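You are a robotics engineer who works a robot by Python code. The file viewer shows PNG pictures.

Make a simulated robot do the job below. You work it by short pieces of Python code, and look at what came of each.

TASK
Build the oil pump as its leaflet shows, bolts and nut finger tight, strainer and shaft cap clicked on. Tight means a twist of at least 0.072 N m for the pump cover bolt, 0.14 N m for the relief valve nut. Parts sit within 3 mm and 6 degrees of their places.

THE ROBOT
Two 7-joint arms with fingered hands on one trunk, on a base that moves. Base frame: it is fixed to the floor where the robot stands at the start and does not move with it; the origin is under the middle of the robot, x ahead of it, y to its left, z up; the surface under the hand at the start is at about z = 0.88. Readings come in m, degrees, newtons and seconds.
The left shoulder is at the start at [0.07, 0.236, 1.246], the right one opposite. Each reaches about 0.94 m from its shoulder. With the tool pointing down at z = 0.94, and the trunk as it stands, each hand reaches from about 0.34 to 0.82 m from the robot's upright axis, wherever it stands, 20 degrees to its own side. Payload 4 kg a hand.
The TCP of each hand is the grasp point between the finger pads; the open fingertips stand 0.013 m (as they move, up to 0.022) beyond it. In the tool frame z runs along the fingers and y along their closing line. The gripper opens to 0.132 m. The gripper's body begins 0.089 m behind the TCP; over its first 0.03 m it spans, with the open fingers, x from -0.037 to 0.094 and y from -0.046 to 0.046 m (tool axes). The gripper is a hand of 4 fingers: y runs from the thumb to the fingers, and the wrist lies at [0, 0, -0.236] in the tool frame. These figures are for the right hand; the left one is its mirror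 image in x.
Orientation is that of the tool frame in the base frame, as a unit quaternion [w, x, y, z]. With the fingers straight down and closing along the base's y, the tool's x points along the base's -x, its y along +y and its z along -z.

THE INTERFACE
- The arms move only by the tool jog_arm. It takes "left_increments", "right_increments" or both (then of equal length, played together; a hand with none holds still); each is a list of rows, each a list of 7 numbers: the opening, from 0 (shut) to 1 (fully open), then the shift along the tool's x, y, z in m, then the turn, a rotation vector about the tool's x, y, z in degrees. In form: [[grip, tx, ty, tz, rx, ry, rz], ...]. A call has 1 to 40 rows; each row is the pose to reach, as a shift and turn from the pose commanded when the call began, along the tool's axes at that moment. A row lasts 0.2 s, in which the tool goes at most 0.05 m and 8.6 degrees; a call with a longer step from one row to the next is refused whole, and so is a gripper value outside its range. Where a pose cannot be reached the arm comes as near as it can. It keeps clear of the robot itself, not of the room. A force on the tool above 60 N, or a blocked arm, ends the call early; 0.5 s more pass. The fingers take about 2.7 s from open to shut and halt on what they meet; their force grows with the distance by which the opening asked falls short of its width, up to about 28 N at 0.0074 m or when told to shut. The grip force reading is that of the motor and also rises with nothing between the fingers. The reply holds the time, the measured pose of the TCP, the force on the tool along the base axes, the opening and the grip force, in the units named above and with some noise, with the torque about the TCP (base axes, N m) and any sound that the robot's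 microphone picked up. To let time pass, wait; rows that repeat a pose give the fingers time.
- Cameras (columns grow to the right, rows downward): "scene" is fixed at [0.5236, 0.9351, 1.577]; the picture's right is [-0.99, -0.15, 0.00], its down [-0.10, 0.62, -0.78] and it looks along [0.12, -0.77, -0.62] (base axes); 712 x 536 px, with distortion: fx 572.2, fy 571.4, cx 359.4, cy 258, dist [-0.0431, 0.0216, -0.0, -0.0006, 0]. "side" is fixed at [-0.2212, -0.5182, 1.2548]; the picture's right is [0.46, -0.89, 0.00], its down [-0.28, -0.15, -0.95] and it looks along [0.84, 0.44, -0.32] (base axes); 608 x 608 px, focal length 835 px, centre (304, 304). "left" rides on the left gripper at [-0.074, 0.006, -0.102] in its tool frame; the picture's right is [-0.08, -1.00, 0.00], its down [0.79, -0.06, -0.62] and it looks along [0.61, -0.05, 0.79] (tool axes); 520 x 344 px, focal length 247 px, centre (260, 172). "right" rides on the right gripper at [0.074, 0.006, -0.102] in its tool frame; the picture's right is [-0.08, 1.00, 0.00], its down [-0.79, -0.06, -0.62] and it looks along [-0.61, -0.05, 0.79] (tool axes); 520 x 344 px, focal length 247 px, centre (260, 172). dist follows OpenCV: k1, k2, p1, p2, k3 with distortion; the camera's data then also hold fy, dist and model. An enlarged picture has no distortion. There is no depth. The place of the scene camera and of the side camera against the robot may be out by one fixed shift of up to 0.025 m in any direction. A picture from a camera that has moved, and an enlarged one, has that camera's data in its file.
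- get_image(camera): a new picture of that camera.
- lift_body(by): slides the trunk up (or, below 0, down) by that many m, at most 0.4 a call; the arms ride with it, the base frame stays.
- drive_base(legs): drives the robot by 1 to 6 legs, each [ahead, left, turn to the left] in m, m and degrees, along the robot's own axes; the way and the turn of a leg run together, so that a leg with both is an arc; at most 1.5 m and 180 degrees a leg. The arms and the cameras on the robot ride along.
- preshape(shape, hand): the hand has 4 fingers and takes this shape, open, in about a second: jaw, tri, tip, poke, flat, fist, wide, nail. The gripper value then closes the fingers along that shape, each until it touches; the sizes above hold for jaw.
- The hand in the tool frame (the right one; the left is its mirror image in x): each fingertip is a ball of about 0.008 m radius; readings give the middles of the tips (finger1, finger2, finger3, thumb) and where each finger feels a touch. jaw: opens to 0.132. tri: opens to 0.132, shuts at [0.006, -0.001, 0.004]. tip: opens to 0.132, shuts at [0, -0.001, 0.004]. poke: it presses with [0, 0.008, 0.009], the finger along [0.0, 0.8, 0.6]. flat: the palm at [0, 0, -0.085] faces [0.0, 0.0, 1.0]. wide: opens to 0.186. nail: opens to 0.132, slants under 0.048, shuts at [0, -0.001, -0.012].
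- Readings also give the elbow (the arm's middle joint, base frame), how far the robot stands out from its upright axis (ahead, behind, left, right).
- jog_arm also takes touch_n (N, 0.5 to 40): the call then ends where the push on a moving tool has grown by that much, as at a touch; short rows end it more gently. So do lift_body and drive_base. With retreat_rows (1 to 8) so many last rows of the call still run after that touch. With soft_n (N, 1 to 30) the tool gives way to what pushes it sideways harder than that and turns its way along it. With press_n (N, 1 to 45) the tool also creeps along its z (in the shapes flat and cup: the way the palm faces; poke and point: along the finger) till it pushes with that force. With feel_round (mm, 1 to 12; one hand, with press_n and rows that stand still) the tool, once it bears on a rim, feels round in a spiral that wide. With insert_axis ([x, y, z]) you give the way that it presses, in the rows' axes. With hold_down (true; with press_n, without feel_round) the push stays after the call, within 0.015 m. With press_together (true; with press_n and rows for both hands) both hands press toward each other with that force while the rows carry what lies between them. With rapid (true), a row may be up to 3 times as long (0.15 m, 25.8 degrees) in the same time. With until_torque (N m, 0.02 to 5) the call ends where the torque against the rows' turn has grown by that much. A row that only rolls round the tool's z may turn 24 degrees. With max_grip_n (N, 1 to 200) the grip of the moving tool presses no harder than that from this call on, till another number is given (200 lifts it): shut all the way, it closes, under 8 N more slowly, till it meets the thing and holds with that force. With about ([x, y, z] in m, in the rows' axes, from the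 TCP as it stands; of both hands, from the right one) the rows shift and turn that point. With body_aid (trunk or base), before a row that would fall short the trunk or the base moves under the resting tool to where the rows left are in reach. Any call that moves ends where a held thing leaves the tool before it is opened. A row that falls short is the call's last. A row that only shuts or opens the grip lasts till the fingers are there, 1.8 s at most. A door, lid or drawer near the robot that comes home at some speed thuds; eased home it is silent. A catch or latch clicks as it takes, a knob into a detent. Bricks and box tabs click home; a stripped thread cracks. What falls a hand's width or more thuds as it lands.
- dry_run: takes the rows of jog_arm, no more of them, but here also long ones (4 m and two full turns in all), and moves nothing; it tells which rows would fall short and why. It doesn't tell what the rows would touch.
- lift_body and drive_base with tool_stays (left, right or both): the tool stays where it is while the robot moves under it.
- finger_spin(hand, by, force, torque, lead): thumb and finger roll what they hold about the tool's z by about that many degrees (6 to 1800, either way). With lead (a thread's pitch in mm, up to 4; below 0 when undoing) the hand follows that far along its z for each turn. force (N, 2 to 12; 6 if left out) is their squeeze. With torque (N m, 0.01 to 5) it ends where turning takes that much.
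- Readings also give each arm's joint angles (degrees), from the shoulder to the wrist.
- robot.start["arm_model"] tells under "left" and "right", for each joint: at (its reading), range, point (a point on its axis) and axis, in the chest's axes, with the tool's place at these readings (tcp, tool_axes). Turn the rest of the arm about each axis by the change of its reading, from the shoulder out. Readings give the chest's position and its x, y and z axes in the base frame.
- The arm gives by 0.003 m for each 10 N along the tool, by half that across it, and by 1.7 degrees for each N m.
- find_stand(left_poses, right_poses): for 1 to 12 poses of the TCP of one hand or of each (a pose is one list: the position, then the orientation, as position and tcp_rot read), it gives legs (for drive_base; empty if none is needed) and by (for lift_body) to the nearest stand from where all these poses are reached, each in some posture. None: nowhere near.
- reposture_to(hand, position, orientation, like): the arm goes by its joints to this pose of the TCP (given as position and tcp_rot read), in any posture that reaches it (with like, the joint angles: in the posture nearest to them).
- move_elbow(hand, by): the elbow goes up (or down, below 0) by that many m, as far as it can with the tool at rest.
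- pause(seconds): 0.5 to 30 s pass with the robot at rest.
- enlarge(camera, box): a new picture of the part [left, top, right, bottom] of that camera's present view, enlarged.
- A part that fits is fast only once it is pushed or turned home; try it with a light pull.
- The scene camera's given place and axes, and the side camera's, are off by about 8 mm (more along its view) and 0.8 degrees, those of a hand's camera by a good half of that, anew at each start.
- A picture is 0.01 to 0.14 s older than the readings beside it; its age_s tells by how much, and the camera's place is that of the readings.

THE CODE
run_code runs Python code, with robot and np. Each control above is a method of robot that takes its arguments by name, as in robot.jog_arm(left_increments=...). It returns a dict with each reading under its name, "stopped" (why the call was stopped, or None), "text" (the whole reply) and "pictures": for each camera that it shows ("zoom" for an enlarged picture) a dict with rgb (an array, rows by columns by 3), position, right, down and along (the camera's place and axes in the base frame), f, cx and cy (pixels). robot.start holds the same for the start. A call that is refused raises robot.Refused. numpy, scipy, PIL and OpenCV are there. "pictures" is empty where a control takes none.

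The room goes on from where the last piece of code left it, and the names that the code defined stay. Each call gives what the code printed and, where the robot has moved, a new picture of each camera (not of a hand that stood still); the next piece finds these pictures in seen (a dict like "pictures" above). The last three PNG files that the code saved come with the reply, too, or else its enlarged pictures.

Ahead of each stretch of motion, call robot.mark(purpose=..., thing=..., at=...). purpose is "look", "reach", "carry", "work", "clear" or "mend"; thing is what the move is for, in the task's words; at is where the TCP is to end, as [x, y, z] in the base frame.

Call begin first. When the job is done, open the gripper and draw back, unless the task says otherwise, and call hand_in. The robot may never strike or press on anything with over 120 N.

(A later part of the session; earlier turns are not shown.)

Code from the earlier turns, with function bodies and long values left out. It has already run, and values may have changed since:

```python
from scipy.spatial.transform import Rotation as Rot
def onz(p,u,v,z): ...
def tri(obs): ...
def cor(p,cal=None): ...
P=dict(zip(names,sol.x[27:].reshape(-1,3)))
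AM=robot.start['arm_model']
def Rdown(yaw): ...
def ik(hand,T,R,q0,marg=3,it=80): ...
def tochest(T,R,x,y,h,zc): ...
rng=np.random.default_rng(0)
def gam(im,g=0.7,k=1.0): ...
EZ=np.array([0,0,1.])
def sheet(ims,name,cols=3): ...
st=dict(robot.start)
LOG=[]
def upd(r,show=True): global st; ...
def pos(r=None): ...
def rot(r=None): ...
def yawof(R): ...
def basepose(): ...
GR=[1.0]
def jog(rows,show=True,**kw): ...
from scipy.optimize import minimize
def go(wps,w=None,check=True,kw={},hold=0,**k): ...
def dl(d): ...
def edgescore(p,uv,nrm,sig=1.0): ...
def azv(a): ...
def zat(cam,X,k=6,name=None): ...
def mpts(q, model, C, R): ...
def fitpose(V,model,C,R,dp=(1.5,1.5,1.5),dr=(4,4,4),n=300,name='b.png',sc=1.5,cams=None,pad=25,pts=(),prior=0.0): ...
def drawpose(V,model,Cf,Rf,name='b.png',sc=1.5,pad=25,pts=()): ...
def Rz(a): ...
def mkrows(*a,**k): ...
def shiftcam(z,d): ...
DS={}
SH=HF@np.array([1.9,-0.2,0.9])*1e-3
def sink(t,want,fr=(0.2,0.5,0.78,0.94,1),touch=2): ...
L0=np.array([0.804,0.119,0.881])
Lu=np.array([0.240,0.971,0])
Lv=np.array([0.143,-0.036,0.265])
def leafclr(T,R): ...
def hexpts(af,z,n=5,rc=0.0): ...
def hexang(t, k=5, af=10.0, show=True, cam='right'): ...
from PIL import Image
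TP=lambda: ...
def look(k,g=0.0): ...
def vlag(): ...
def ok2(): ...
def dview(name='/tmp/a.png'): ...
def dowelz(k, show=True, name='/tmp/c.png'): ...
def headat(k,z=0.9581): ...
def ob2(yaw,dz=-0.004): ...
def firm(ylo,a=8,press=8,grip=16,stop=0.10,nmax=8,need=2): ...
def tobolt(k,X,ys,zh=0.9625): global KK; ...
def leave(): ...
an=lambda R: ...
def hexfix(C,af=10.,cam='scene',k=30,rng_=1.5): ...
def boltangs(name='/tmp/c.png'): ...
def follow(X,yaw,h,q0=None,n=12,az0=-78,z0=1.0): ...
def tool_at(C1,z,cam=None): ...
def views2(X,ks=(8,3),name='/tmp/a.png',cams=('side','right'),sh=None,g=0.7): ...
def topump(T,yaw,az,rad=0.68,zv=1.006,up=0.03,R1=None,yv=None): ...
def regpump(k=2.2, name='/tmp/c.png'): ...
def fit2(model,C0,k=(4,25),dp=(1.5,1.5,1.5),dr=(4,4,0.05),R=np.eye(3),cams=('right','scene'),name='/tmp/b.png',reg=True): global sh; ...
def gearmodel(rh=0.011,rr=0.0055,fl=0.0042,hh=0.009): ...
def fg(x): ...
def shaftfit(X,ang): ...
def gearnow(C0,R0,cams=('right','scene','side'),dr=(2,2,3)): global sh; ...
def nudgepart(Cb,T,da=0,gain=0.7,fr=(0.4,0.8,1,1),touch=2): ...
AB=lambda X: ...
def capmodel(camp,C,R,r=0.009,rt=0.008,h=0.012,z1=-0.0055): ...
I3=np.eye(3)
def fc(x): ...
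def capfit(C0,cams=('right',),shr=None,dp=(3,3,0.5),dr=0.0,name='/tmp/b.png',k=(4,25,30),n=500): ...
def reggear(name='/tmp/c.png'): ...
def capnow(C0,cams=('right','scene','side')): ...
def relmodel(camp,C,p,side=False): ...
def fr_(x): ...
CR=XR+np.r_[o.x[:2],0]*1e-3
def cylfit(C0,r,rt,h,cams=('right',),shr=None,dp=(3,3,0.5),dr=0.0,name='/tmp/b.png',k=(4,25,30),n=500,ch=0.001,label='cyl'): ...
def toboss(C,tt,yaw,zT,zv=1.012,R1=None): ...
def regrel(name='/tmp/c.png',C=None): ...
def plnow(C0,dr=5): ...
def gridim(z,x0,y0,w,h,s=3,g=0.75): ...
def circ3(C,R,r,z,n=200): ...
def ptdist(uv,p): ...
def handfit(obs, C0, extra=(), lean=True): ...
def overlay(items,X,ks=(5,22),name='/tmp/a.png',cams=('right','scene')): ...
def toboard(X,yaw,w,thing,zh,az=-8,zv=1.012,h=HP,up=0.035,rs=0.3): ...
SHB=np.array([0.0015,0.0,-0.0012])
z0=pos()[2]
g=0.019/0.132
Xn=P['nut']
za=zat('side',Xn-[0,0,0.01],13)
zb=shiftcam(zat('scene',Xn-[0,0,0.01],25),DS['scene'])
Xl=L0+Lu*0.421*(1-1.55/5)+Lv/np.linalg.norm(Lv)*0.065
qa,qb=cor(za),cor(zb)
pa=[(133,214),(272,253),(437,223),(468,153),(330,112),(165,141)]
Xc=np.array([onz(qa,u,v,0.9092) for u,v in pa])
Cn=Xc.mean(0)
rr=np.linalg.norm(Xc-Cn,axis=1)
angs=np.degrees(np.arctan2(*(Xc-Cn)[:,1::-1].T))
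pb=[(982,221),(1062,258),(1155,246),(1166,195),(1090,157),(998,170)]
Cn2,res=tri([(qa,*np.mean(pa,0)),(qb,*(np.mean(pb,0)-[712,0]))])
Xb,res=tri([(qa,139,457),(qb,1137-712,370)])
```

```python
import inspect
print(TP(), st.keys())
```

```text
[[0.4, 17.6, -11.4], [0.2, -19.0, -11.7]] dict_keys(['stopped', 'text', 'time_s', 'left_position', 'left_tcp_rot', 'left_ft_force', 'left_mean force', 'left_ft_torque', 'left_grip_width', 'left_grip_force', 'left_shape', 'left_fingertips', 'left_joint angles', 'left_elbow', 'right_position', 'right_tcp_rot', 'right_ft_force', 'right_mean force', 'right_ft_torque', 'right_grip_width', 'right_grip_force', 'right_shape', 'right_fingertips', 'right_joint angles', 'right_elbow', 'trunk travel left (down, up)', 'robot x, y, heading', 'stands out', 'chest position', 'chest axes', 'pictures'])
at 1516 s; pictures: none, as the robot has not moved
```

```python
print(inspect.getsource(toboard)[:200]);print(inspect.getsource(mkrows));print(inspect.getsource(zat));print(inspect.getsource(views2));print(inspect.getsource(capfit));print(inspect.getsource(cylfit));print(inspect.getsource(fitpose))
print(basepose(),pos(),yawof(rot()),SH,SHB,st['right_joint angles'])
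NUT=np.array([0.4527,-0.0946,0.9096])
a=zat('scene',NUT,8)['rgb'];b=zat('side',NUT,8)['rgb']
print(a.shape,b.shape)
h=min(a.shape[0],b.shape[0])
Image.fromarray(np.hstack([a[:h],b[:h]])).save('/tmp/a.png')
import os;print(sorted(os.listdir('/tmp'))[:80])
```

```text
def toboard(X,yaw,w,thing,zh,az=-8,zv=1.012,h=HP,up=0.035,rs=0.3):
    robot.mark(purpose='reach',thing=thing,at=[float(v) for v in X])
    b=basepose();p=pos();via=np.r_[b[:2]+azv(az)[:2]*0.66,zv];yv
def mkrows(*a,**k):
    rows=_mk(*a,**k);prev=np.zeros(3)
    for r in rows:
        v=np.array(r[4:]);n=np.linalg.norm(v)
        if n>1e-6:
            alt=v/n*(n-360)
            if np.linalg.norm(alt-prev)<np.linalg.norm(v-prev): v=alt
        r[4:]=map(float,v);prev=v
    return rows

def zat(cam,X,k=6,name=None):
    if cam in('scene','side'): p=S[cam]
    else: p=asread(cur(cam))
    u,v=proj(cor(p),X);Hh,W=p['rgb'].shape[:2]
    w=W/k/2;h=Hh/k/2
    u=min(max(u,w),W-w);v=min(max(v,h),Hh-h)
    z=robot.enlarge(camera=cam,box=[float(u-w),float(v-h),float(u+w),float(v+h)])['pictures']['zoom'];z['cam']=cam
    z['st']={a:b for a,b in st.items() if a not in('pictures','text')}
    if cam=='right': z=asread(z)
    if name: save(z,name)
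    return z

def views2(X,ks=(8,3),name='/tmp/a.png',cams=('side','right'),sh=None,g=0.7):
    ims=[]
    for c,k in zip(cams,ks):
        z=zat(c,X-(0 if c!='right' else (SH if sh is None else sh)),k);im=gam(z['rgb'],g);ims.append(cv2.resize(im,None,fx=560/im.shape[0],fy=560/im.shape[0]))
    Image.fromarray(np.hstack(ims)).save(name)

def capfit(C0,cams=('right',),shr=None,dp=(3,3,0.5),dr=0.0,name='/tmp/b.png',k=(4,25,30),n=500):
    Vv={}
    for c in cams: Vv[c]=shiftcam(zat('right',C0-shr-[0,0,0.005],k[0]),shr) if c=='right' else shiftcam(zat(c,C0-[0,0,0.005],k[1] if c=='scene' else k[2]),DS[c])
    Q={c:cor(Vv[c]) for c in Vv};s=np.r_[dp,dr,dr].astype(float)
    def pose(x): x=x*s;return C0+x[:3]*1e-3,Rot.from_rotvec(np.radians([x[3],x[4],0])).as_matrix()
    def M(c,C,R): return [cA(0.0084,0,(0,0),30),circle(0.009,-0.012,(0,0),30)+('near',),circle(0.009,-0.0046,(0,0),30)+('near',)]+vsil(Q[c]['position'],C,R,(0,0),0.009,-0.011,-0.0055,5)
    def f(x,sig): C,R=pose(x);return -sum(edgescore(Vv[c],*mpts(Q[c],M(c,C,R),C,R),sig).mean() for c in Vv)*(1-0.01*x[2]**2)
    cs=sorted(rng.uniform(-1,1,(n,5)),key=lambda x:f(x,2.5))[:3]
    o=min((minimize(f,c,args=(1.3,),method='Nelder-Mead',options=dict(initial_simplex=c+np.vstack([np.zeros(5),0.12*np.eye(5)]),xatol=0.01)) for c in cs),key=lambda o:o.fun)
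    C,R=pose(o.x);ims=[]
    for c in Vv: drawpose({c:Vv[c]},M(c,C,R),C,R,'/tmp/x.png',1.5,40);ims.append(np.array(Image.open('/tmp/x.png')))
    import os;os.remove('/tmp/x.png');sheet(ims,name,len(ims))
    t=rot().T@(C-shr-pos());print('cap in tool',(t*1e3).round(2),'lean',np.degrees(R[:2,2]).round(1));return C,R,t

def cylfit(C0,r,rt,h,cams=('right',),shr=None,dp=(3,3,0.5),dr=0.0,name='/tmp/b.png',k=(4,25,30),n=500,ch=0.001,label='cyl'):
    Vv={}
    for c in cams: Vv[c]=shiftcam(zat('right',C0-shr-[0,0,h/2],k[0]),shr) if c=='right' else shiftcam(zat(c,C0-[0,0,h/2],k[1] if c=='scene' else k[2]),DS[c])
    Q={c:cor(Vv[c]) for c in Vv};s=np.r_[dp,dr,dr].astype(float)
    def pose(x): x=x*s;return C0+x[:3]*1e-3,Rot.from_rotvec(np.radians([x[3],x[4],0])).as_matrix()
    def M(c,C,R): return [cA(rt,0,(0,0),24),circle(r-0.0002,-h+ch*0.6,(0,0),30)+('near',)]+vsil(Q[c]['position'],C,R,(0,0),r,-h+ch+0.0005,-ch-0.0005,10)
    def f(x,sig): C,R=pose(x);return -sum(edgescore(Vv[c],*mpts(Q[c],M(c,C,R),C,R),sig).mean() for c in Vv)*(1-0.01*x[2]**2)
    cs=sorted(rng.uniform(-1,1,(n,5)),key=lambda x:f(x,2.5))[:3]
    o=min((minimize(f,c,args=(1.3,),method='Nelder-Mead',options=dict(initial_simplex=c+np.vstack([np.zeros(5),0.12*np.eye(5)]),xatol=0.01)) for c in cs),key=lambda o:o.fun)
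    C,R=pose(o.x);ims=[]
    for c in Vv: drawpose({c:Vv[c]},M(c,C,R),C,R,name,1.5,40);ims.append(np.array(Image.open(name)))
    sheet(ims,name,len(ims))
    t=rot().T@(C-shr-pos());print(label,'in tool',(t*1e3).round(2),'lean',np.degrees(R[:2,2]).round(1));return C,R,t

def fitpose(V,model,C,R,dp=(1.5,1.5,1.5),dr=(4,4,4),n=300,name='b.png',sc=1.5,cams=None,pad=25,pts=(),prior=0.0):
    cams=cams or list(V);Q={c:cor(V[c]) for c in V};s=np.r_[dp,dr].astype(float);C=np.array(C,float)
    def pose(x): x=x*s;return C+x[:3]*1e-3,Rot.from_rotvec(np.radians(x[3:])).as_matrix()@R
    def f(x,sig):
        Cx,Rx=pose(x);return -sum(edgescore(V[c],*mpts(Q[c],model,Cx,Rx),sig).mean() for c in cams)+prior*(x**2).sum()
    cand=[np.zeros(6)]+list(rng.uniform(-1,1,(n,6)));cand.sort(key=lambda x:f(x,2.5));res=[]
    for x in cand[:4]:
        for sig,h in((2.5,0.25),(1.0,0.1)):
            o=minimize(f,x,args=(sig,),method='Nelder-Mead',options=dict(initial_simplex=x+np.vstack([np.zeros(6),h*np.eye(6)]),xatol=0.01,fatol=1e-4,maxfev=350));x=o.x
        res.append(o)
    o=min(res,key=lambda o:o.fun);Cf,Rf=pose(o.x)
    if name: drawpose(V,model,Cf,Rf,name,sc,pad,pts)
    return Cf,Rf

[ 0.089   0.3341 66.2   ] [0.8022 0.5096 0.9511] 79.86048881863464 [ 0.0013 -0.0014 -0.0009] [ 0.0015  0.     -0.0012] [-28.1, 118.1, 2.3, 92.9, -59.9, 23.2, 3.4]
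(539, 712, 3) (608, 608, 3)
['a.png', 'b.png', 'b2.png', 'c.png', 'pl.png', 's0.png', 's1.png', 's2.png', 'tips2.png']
at 1516 s; pictures: a.png
```

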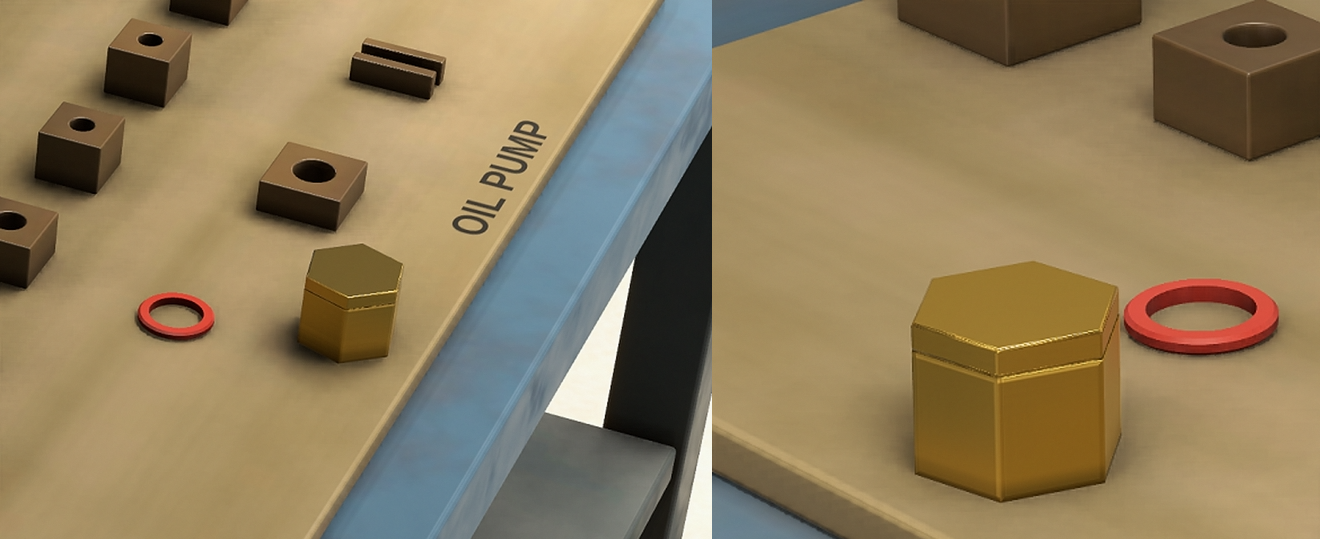

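```python
a=zat('scene',pos()+[0,0,0.03],4)['rgb'];b=zat('side',pos()+[0,0,0.03],4.5)['rgb']
h=min(a.shape[0],b.shape[0])
Image.fromarray(np.hstack([gam(a[:h],0.7),gam(b[:h],0.7)])).save('/tmp/a.png')
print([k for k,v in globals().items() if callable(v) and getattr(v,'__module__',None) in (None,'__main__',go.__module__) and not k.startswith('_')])
print(np.array(st['right_fingertips']))
```

```text
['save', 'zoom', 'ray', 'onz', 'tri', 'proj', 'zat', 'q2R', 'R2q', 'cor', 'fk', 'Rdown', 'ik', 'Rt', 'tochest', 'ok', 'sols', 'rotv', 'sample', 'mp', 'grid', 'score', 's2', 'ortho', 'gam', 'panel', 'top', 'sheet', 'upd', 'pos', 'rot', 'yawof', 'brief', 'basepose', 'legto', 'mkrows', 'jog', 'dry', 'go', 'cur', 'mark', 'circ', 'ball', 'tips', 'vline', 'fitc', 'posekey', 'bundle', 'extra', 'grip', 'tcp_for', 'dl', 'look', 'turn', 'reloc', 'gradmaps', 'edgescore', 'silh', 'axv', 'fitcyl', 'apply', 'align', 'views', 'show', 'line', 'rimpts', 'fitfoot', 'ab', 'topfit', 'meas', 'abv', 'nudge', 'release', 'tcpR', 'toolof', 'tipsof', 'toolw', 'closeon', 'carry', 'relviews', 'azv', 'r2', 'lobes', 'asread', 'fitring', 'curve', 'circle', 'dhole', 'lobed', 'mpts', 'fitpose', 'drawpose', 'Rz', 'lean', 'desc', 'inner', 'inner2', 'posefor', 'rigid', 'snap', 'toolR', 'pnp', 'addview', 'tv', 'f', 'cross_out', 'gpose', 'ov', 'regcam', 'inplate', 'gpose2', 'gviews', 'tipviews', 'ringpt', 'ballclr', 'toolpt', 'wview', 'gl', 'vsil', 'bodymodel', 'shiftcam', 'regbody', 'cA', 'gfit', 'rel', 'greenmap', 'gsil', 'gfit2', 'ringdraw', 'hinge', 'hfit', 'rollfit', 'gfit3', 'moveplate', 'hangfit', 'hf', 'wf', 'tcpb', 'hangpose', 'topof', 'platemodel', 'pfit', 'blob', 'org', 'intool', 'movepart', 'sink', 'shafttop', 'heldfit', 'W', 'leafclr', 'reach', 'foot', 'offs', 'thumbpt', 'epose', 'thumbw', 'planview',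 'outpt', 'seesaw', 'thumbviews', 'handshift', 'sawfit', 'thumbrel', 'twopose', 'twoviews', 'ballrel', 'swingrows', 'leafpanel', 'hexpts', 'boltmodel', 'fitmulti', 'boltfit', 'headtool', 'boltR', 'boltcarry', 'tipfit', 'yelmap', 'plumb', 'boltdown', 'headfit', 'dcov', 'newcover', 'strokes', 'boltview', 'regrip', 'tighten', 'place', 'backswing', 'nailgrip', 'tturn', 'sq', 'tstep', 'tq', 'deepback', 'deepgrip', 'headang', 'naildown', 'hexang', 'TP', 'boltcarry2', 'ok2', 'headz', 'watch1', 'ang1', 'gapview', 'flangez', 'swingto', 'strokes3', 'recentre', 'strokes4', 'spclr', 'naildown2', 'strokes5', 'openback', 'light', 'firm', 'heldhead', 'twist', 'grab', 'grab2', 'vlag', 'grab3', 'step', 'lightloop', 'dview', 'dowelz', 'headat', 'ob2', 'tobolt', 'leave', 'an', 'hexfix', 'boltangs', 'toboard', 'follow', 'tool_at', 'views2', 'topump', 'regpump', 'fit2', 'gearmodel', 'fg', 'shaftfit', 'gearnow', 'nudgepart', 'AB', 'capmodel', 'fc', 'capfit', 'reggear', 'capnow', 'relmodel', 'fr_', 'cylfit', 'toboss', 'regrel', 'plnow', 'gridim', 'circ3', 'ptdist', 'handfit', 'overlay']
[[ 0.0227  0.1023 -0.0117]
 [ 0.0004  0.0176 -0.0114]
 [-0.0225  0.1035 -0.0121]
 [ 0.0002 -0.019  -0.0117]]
at 1516 s; pictures: a.png
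```

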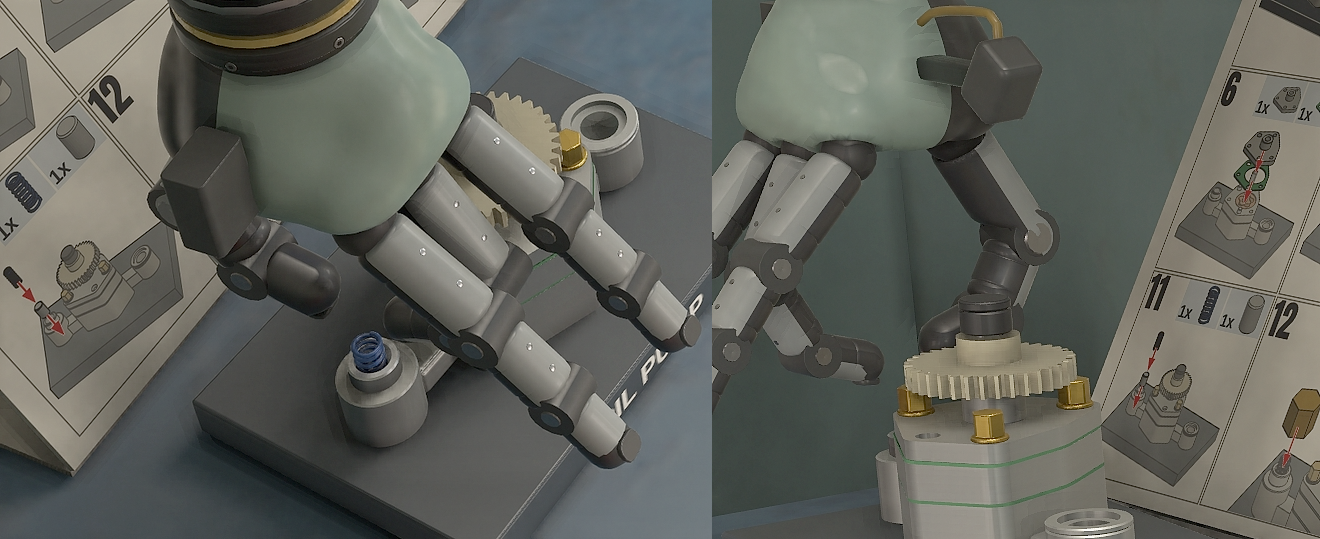

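```python
print(AM['right']['range'],st['chest position'])
q0=np.array(st['right_joint angles']);b=basepose();zc=st['chest position'][2]
cp=np.array(st['chest position'])
for h in (20,10,0):
  for y in (22.3,82.3):
    Tt,Rr=tochest(np.r_[NUT[:2],0.889],Rdown(y),b[0],b[1],h,zc)
    q,e=ik('right',Tt,Rr,q0,it=100);print(h,y,np.round(q),round(e,4))
Tt,Rr=tochest(pos(),rot(),b[0],b[1],b[2],zc);print(ik('right',Tt,Rr,q0,it=100))
for y in (42,72,102):
    Tt,Rr=tochest(np.r_[CR[:2],0.925],Rdown(y),b[0],b[1],b[2],zc);q,e=ik('right',Tt,Rr,q0,it=100);print(y,np.round(q),round(e,4),leafclr(np.r_[CR[:2],0.925],Rdown(y)))
```

```text
[[-66.0, 170.0], [-23.0, 147.0], [-147.0, 147.0], [2.0, 144.0], [-84.0, 84.0], [-115.0, 115.0], [-172.0, 172.0]] [0.0933, 0.3406, 1.2466]
20 22.3 [ 22. 125. -67. 132. -40.   2.  13.] 0.0
20 82.3 [ 17. 127. -65. 132. -37.   3. -46.] 0.0001
10 22.3 [ 11. 113. -41. 129. -55.   1.  16.] 0.0
10 82.3 [  6. 116. -38. 129. -50.   2. -43.] 0.0
0 22.3 [-29. 112.   5. 124. -58.   3.  19.] 0.0
0 82.3 [-28. 120.  -1. 125. -49.   5. -39.] 0.0001
(array([-31.899 , 119.5621,   4.3036,  90.4838, -58.6967,  24.7285,   3.4079]), np.float64(1.4078286030019937e-06))
42 [-38. 115.  11.  88. -61.  21.  39.] 0.0001 0.015247811229630502
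72 [-37. 118.   7.  89. -57.  23.  11.] 0.0 0.017318618780001033
102 [-36. 121.   2.  90. -52.  25. -16.] 0.0 0.01359314778185078
at 1516 s; pictures: none, as the robot has not moved
```

```python
yw=82.3
X=NUT-SH-Rdown(yw)@np.array([0,-0.0013,0])
toboard(X,yw,0.032,'relief valve nut',0.916,h=20)
print(TP())
views2(NUT,ks=(8,2))
```

```text
t 1518.7 p [0.7425 0.2433 1.0125] yaw 128.6 tilt [ 0.05 -0.15] F [0.5, -0.3, 0.6] w 0.0309 gf 0.1 | stop: None
    ["right joints allow a turn about the tool's z of: [240.0, -110.0]"]
t 1521.0 p [ 0.4722 -0.2     1.0114] yaw 82.1 tilt [-0.09 -0.08] F [-0.1, -0.2, 0.2] w 0.0309 gf 0.0 | stop: None
t 1523.0 p [ 0.4492 -0.093   0.9181] yaw 82.1 tilt [-0.1  -0.24] F [-0.3, 0.3, 0.7] w 0.0309 gf 0.0 | stop: None
    ["right joints allow a turn about the tool's z of: [220.0, -120.0]"]
[[0.6, 24.4, -10.7], [-0.2, -24.7, -12.6]]
at 1523 s; pictures: scene, right, left, side, a.png
```

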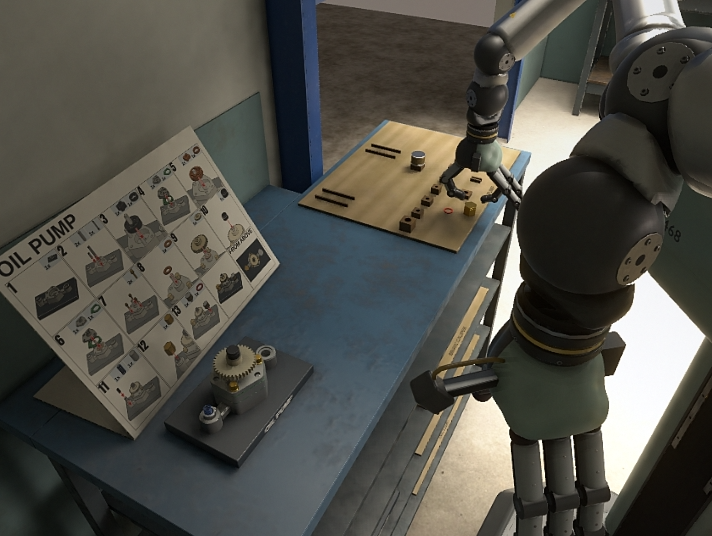

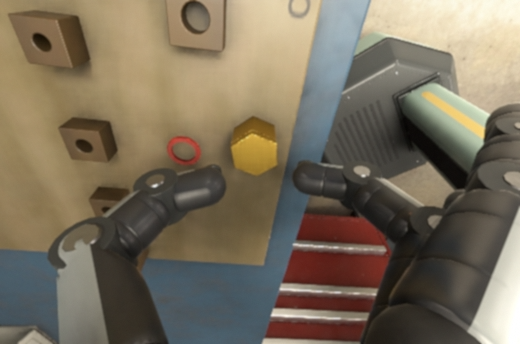

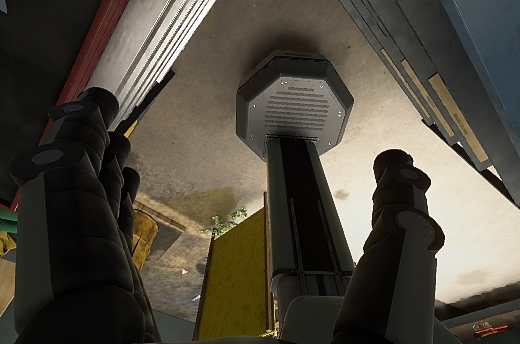

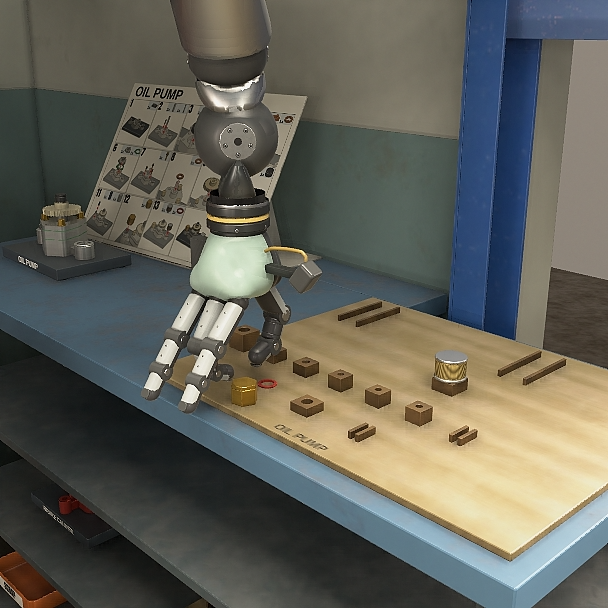

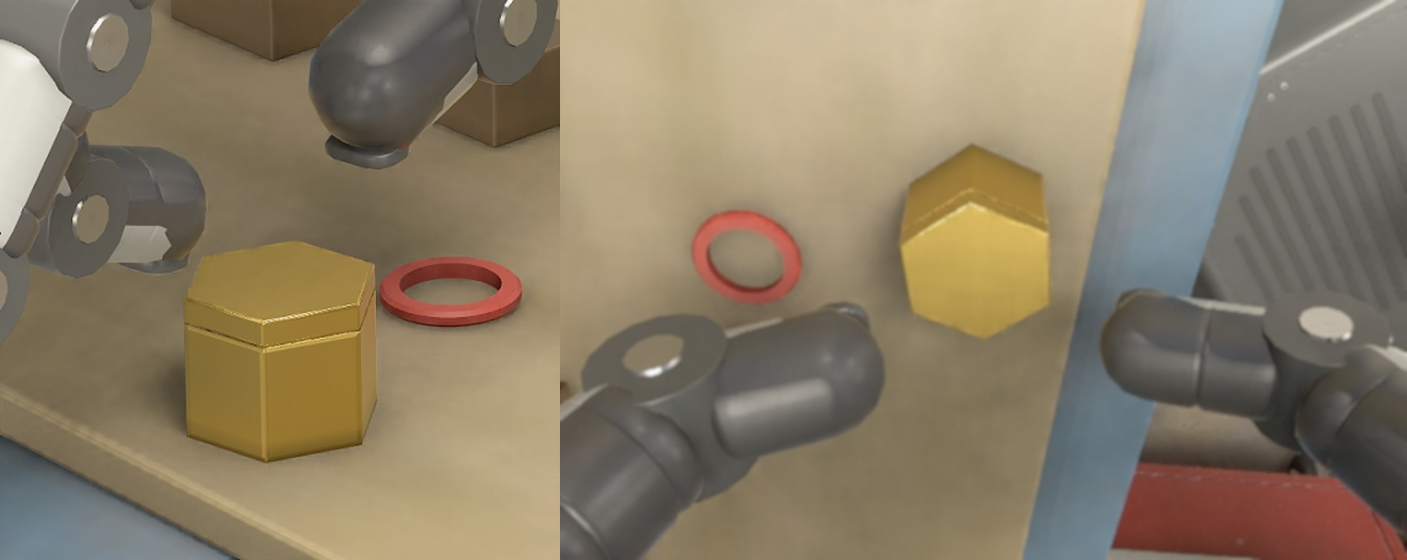

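```python
def nutmodel(af=0.024,h=0.0212,near=True):
    r=af/np.sqrt(3);return r,h
t0=rot().T@(NUT-SH-pos());print(t0*1e3)
al,t=hexang(t0,k=3,af=24.)
al,t=hexang(t,k=3,af=24.)
```

```text
[-0.0959 -2.1834  7.5972]
aligned yaw mod60 22.5 lag 0.4 tool [ 1.11 -3.05  7.6 ]
aligned yaw mod60 22.1 lag -0.0 tool [ 1.11 -3.08  7.6 ]
at 1523 s; pictures: b.png
```

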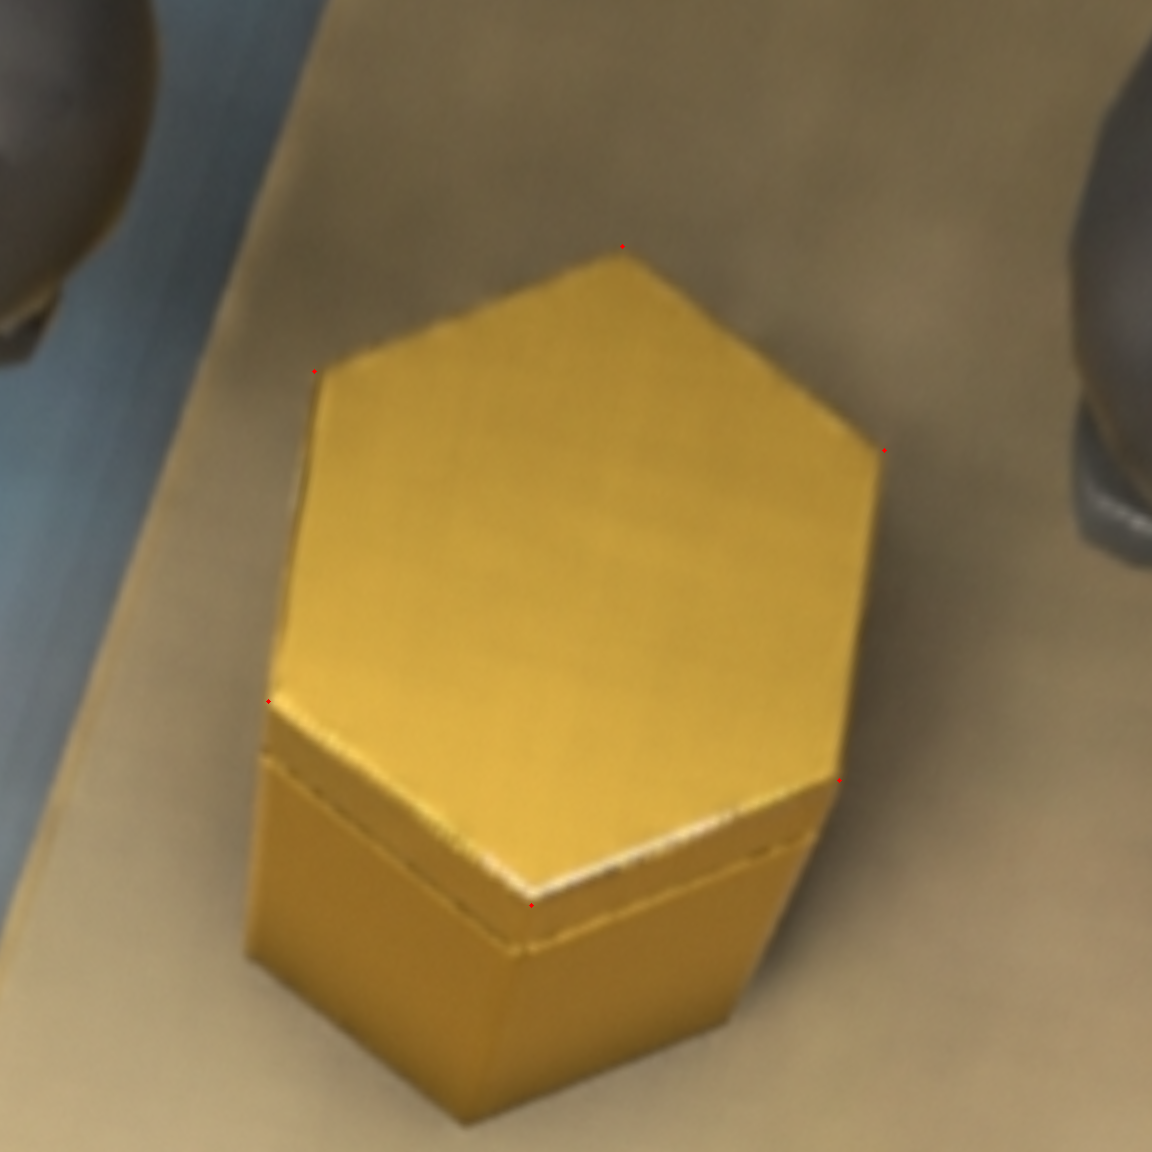

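```python
tn=t.copy();Cn=pos()+rot()@tn
robot.mark(purpose='reach',thing='relief valve nut',at=[float(v) for v in np.r_[Cn[:2],0.8905]])
sink(tn,(0.4,-1.0,-19.0),fr=(0.15,0.38,0.62,0.82,0.95,1),touch=2.5)
t0=rot().T@(Cn-pos());print(t0*1e3)
al,t=hexang(t0,k=2.5,af=24.);print(TP())
views2(NUT,ks=(8,2))
```

```text
t 1524.6 p [ 0.4526 -0.0929  0.8913] yaw 82.1 tilt [-0.17 -0.15] F [0.2, -0.8, -0.3] w 0.0309 gf 0.1 | stop: None
    ["right joints allow a turn about the tool's z of: [220.0, -120.0]"]
[  1.7615   0.3296 -19.194 ]
aligned yaw mod60 22.7 lag 0.6 tool [  2.4   -1.06 -19.2 ]
[[0.6, 24.4, -10.7], [-0.2, -24.7, -12.6]]
at 1525 s; pictures: scene, right, side, b.png, a.png
```

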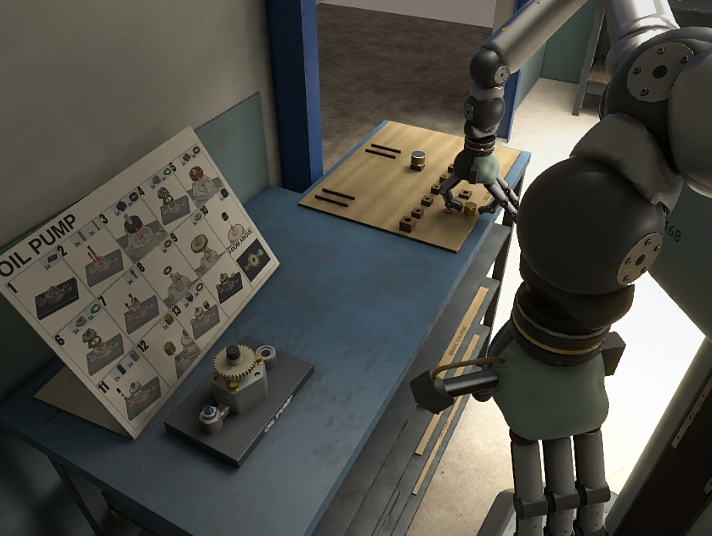

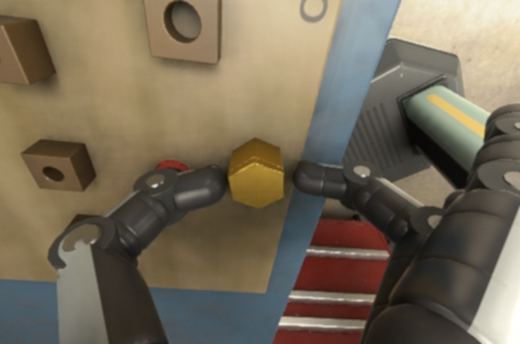

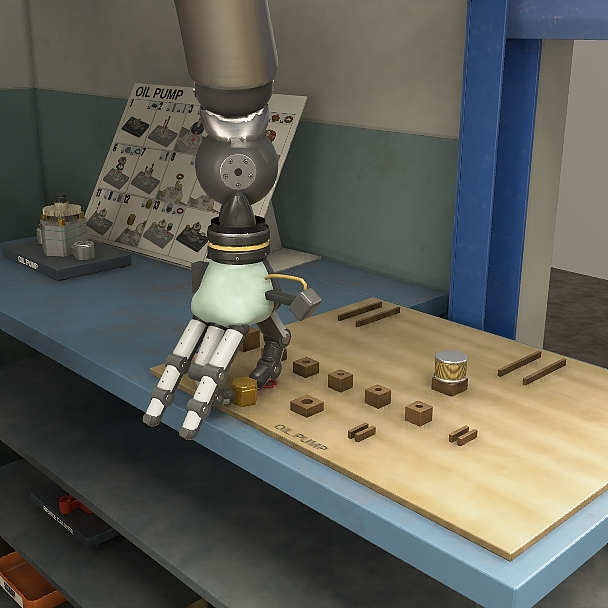

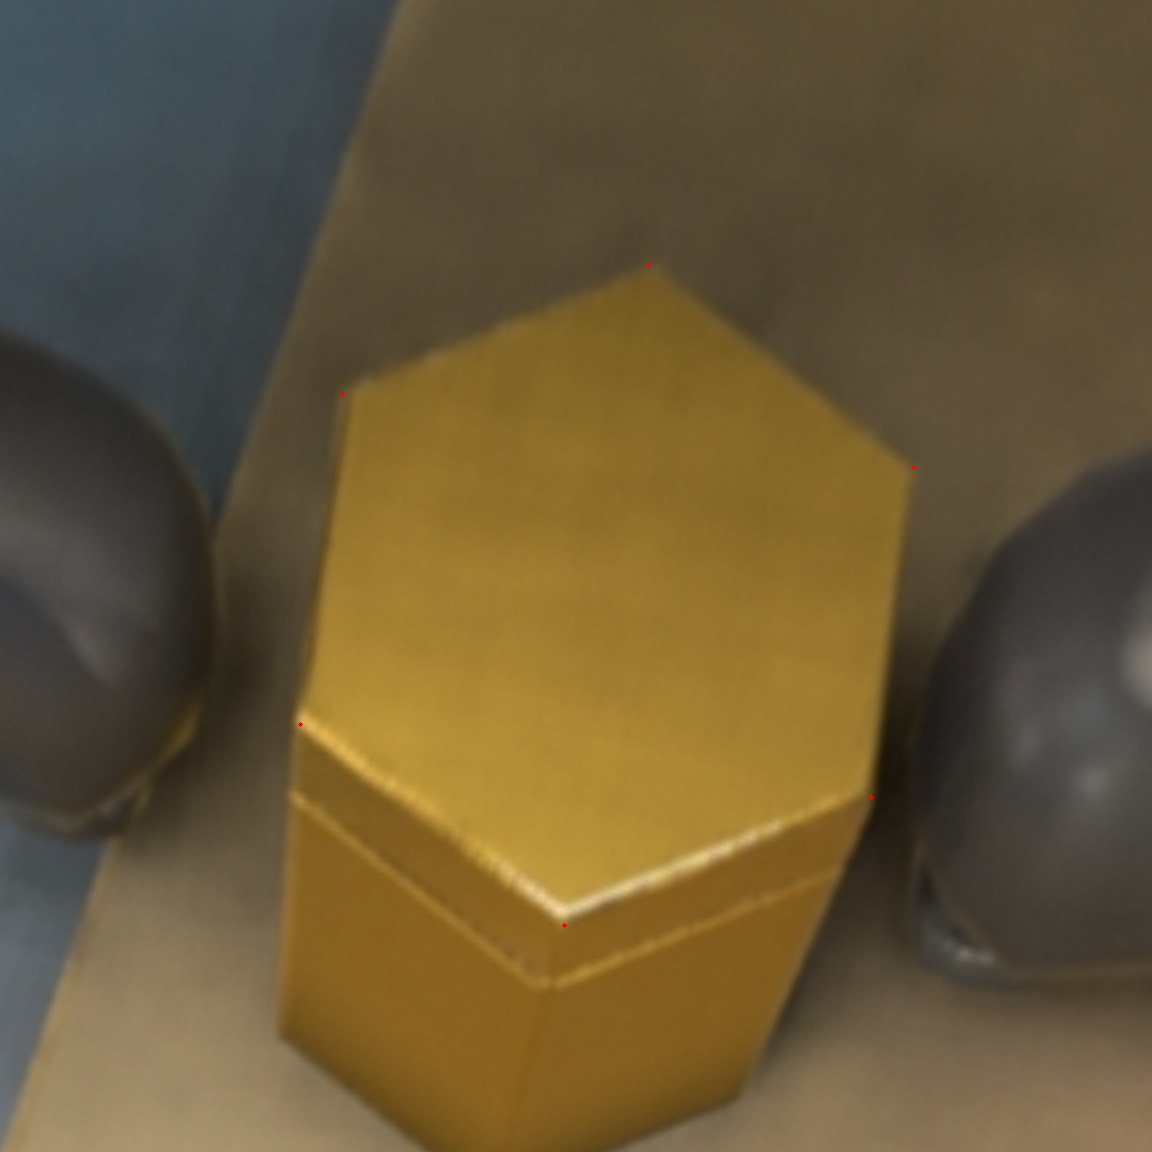

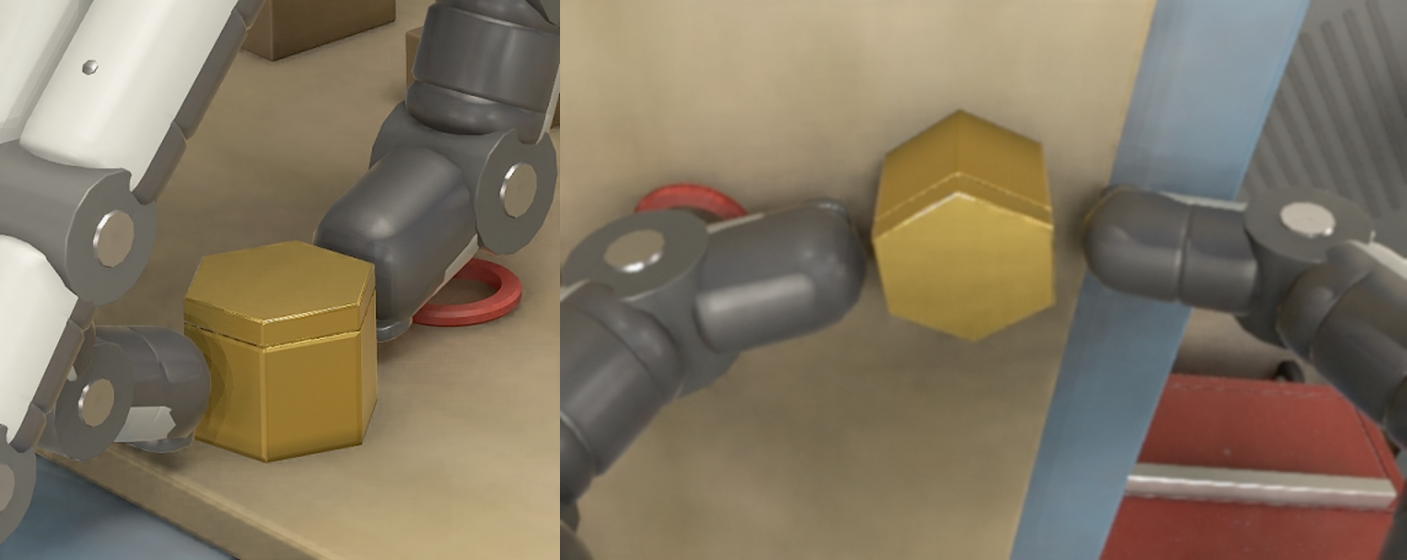

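```python
g=GR[0]
jog([[g,0.0009,-0.0002,0,0,0,0],[g-0.01,0.0013,-0.0002,0,0,0,0],[0,0.0013,-0.0002,0,0,0,0],[0,0.0013,-0.0002,0,0,0,0]],max_grip_n=5)
t0=rot().T@(Cn-pos());print(t0*1e3)
al,t=hexang(np.r_[0.001,-0.001,t0[2]+0.0005],k=2.5,af=24.);print(TP(),st['right_ft_torque'])
views2(NUT,ks=(8,2))
```

```text
t 1526.5 p [ 0.4519 -0.0928  0.8889] yaw 82.1 tilt [-0.1  -0.24] F [-0.7, -0.4, 0.4] w 0.0206 gf 4.7 | stop: None
    ['left_mean force: [0.21, -0.08, -0.03]', 'right_mean force: [0.09, -0.03, 0.27]', 'right_touch: [-, [-0.001, 0.0113, -0.0112], -, [0.0001, -0.013, -0.0129]]', "right joints allow a turn about the tool's z of: [220.0, -120.0]"]
[  1.8003  -0.4037 -21.5929]
aligned yaw mod60 22.7 lag 0.5 tool [  3.35  -1.69 -21.08]
[[0.3, 17.0, -10.9], [-0.3, -20.9, -13.4]] [0.01, 0.0, 0.02]
at 1526 s; pictures: scene, right, side, b.png, a.png
```

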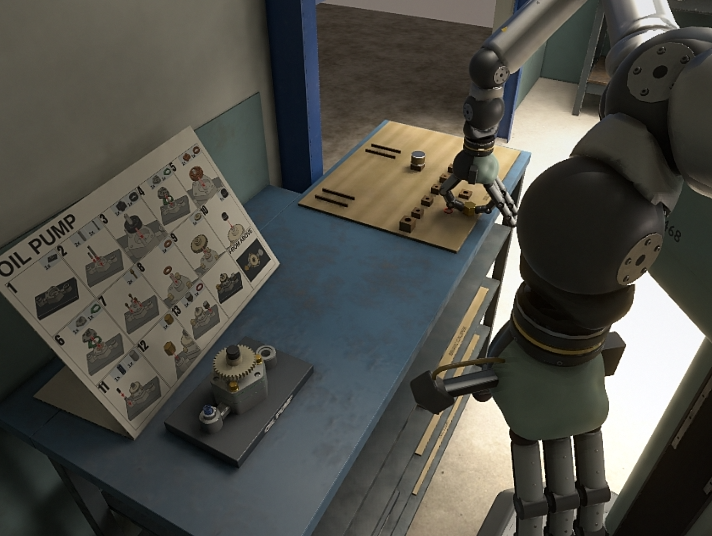

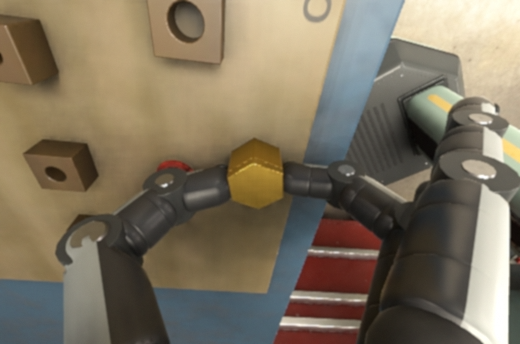

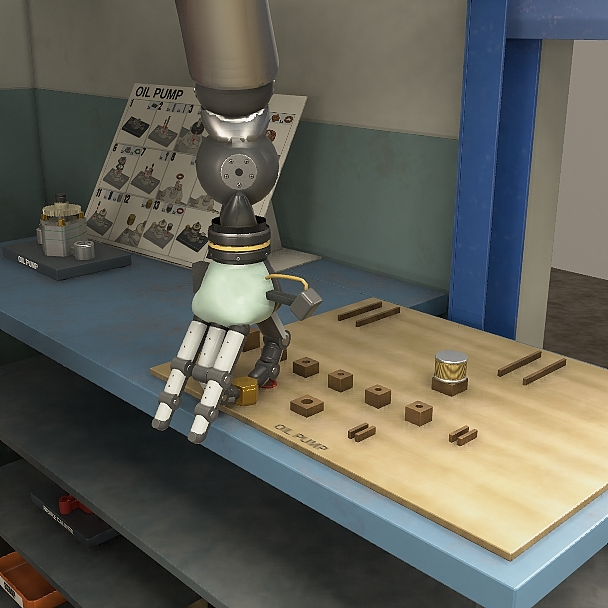

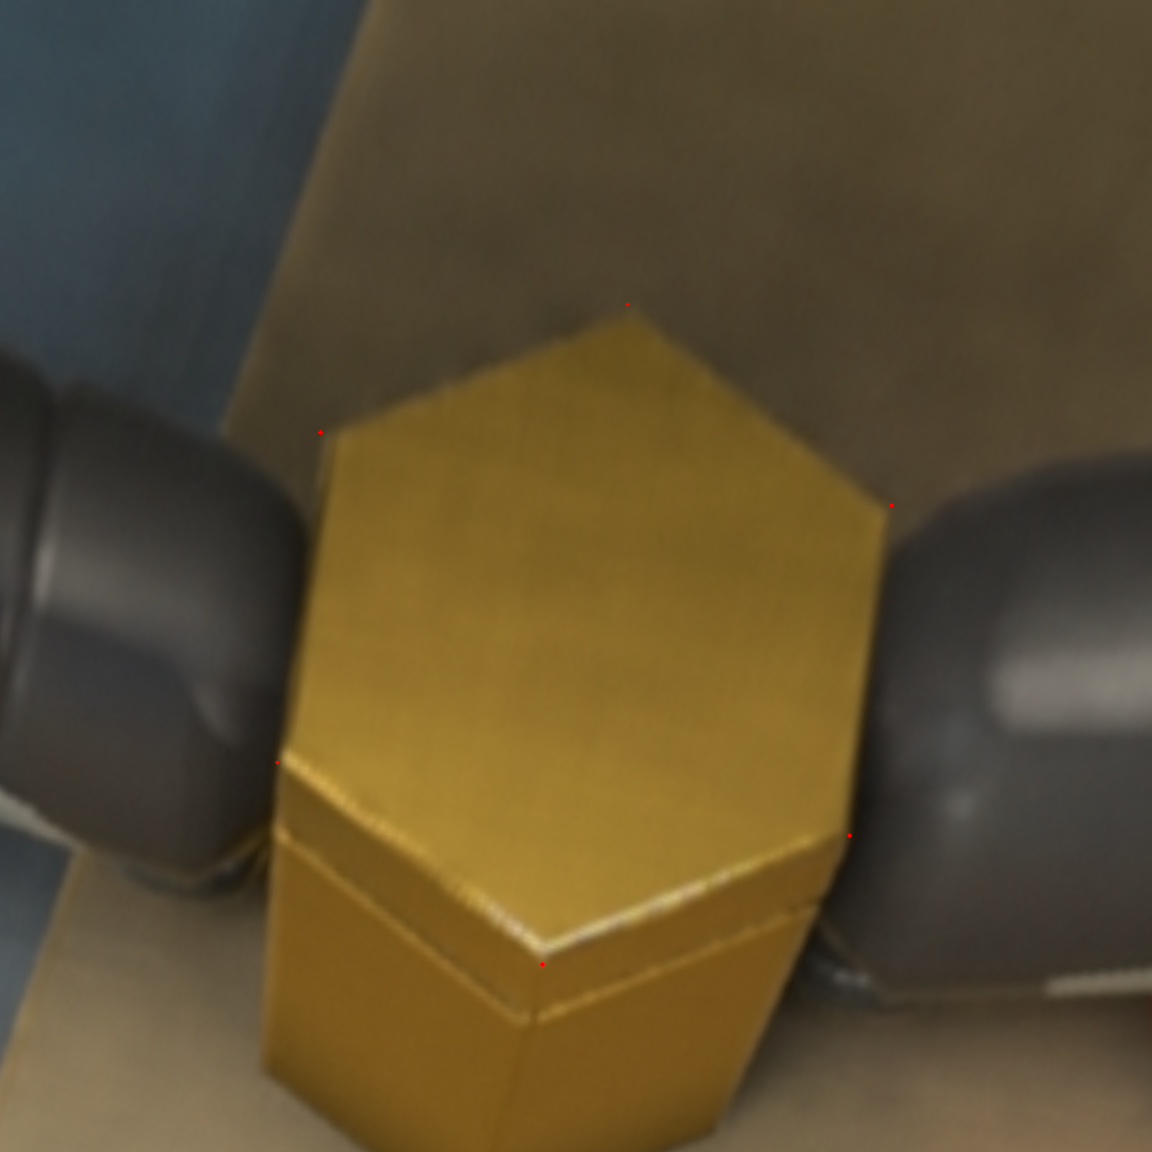

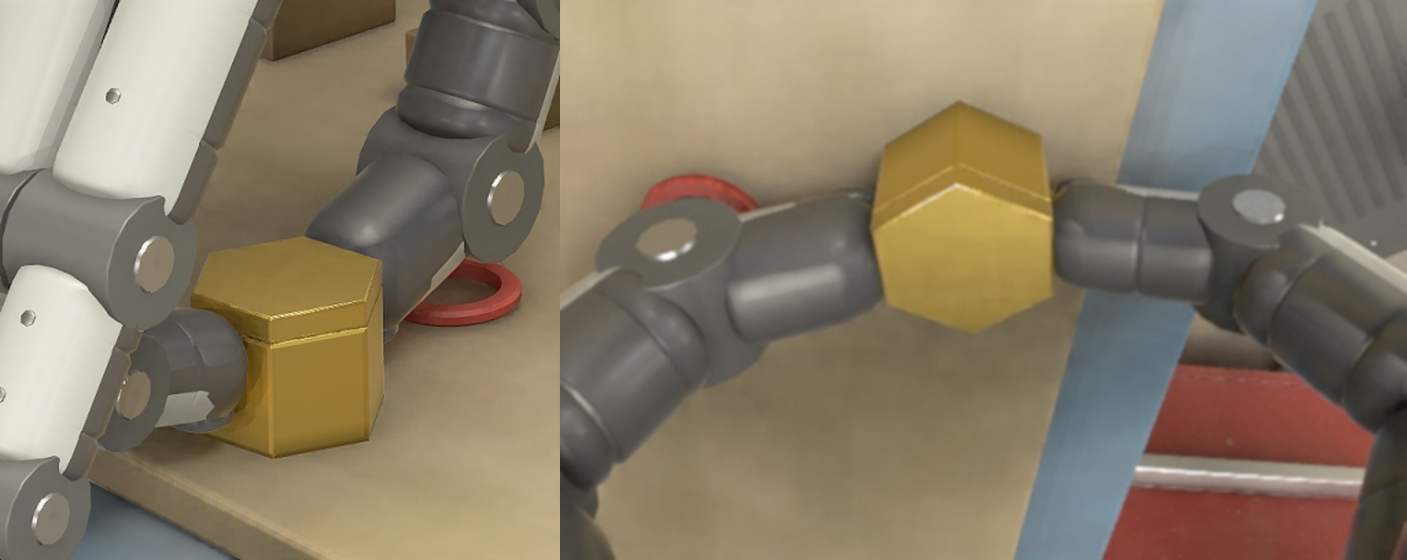

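```python
def nutmodel(camp,C,R,af=0.024,hh=0.0212):
    m=[hexpts(af-0.0005,0,7)+('all',),hexpts(af,-0.0042,5)+('near',),hexpts(af-0.0004,-hh,7)+('near',)]
    cp=R.T@(camp-C);d=cp[:2]/np.linalg.norm(cp[:2]);nn=np.array([-d[1],d[0],0]);V6=np.array([azv(30+60*k)*af/np.sqrt(3)*0.985 for k in range(6)])
    for i in (np.argmax(V6@nn),np.argmin(V6@nn)): m.append((V6[i]+np.c_[np.zeros((6,2)),np.linspace(-0.005,-hh+0.002,6)],np.tile(EZ,(6,1)).astype(float),'all'))
    return m
def nutfit(C0,a0,cams=('right',),shr=None,dp=(2,2,2),dr=(3,3,3),name='/tmp/b.png',k=(2.5,25,22),n=500,R0=None):
    Vv={}
    for c in cams: Vv[c]=shiftcam(zat('right',C0-shr-[0,0,0.008],k[0]),shr) if c=='right' else shiftcam(zat(c,C0-[0,0,0.01],k[1] if c=='scene' else k[2]),DS[c])
    Q={c:cor(Vv[c]) for c in Vv};s=np.r_[dp,dr].astype(float);R0=Rz(a0+90) if R0 is None else R0
    Ms={c:nutmodel(np.array(Q[c]['position']),C0,R0) for c in Vv}
    def pose(x): x=x*s;return C0+x[:3]*1e-3,Rot.from_rotvec(np.radians(x[3:])).as_matrix()@R0
    def f(x,sig): C,R=pose(x);return -sum(edgescore(Vv[c],*mpts(Q[c],Ms[c],C,R),sig).mean() for c in Vv)
    cs=sorted([np.zeros(6)]+list(rng.uniform(-1,1,(n,6))),key=lambda x:f(x,2.5))[:4];res=[]
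    for x in cs:
        for sig,h in((2.5,0.25),(1.1,0.1)):
            o=minimize(f,x,args=(sig,),method='Nelder-Mead',options=dict(initial_simplex=x+np.vstack([np.zeros(6),h*np.eye(6)]),xatol=0.01,fatol=1e-4,maxfev=400));x=o.x
        res.append(o)
    o=min(res,key=lambda o:o.fun);C,R=pose(o.x);ims=[]
    for c in Vv: drawpose({c:Vv[c]},Ms[c],C,R,name,1.5,40);ims.append(np.array(Image.open(name)))
    sheet(ims,name,len(ims))
    t=rot().T@(C-shr-pos());al=(np.degrees(np.arctan2(R[1,0],R[0,0]))-90)
    print('nut top',C.round(4),'in tool',(t*1e3).round(2),'lean',np.degrees(R[:2,2]).round(1),'in tool',np.degrees((rot().T@R[:,2])[:2]).round(1),'aligned yaw mod60 %.1f lag %.1f'%(al%60,(al-yawof(rot())+30)%60-30),round(-o.fun,3));return C,R,t
Cn,Rn,tn=nutfit(pos()+rot()@np.array([0.002,-0.0015,-0.0195])+SH,82.6,shr=SH)
```

```text
nut top [ 0.4545 -0.0977  0.9093] in tool [  3.42  -1.68 -21.25] lean [-0.7 -1.1] in tool [1.4 0.6] aligned yaw mod60 22.5 lag 0.3 0.442
at 1526 s; pictures: b.png
```

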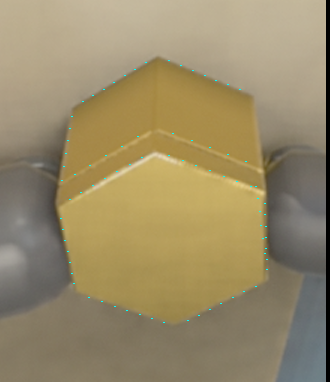

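```python
robot.mark(purpose='carry',thing='relief valve nut',at=[float(CR[0]),float(CR[1]),0.925])
jog([[0,0,0,-z,0,0,0] for z in (0.003,0.009,0.017,0.026,0.034,0.040)])
Cn,Rn,tn=nutfit(pos()+rot()@tn+SH,82.6,shr=SH,cams=('right',),dr=(6,6,3))
views2(Cn-[0,0,0.01],ks=(8,2))
```

```text
t 1528.2 p [ 0.4512 -0.095   0.931 ] yaw 82.1 tilt [-0.1  -0.24] F [-0.5, 0.2, -0.3] w 0.0203 gf 4.8 | stop: None
    ['right_touch: [-, [-0.0001, 0.0106, -0.0108], -, [-0.0006, -0.0123, -0.0125]]', "right joints allow a turn about the tool's z of: [220.0, -120.0]"]
nut top [ 0.454  -0.1     0.9505] in tool [  3.45  -1.87 -20.35] lean [-0.3 -2.7] in tool [ 3. -0.] aligned yaw mod60 24.3 lag 2.2 0.381
at 1528 s; pictures: scene, right, side, b.png, a.png
```

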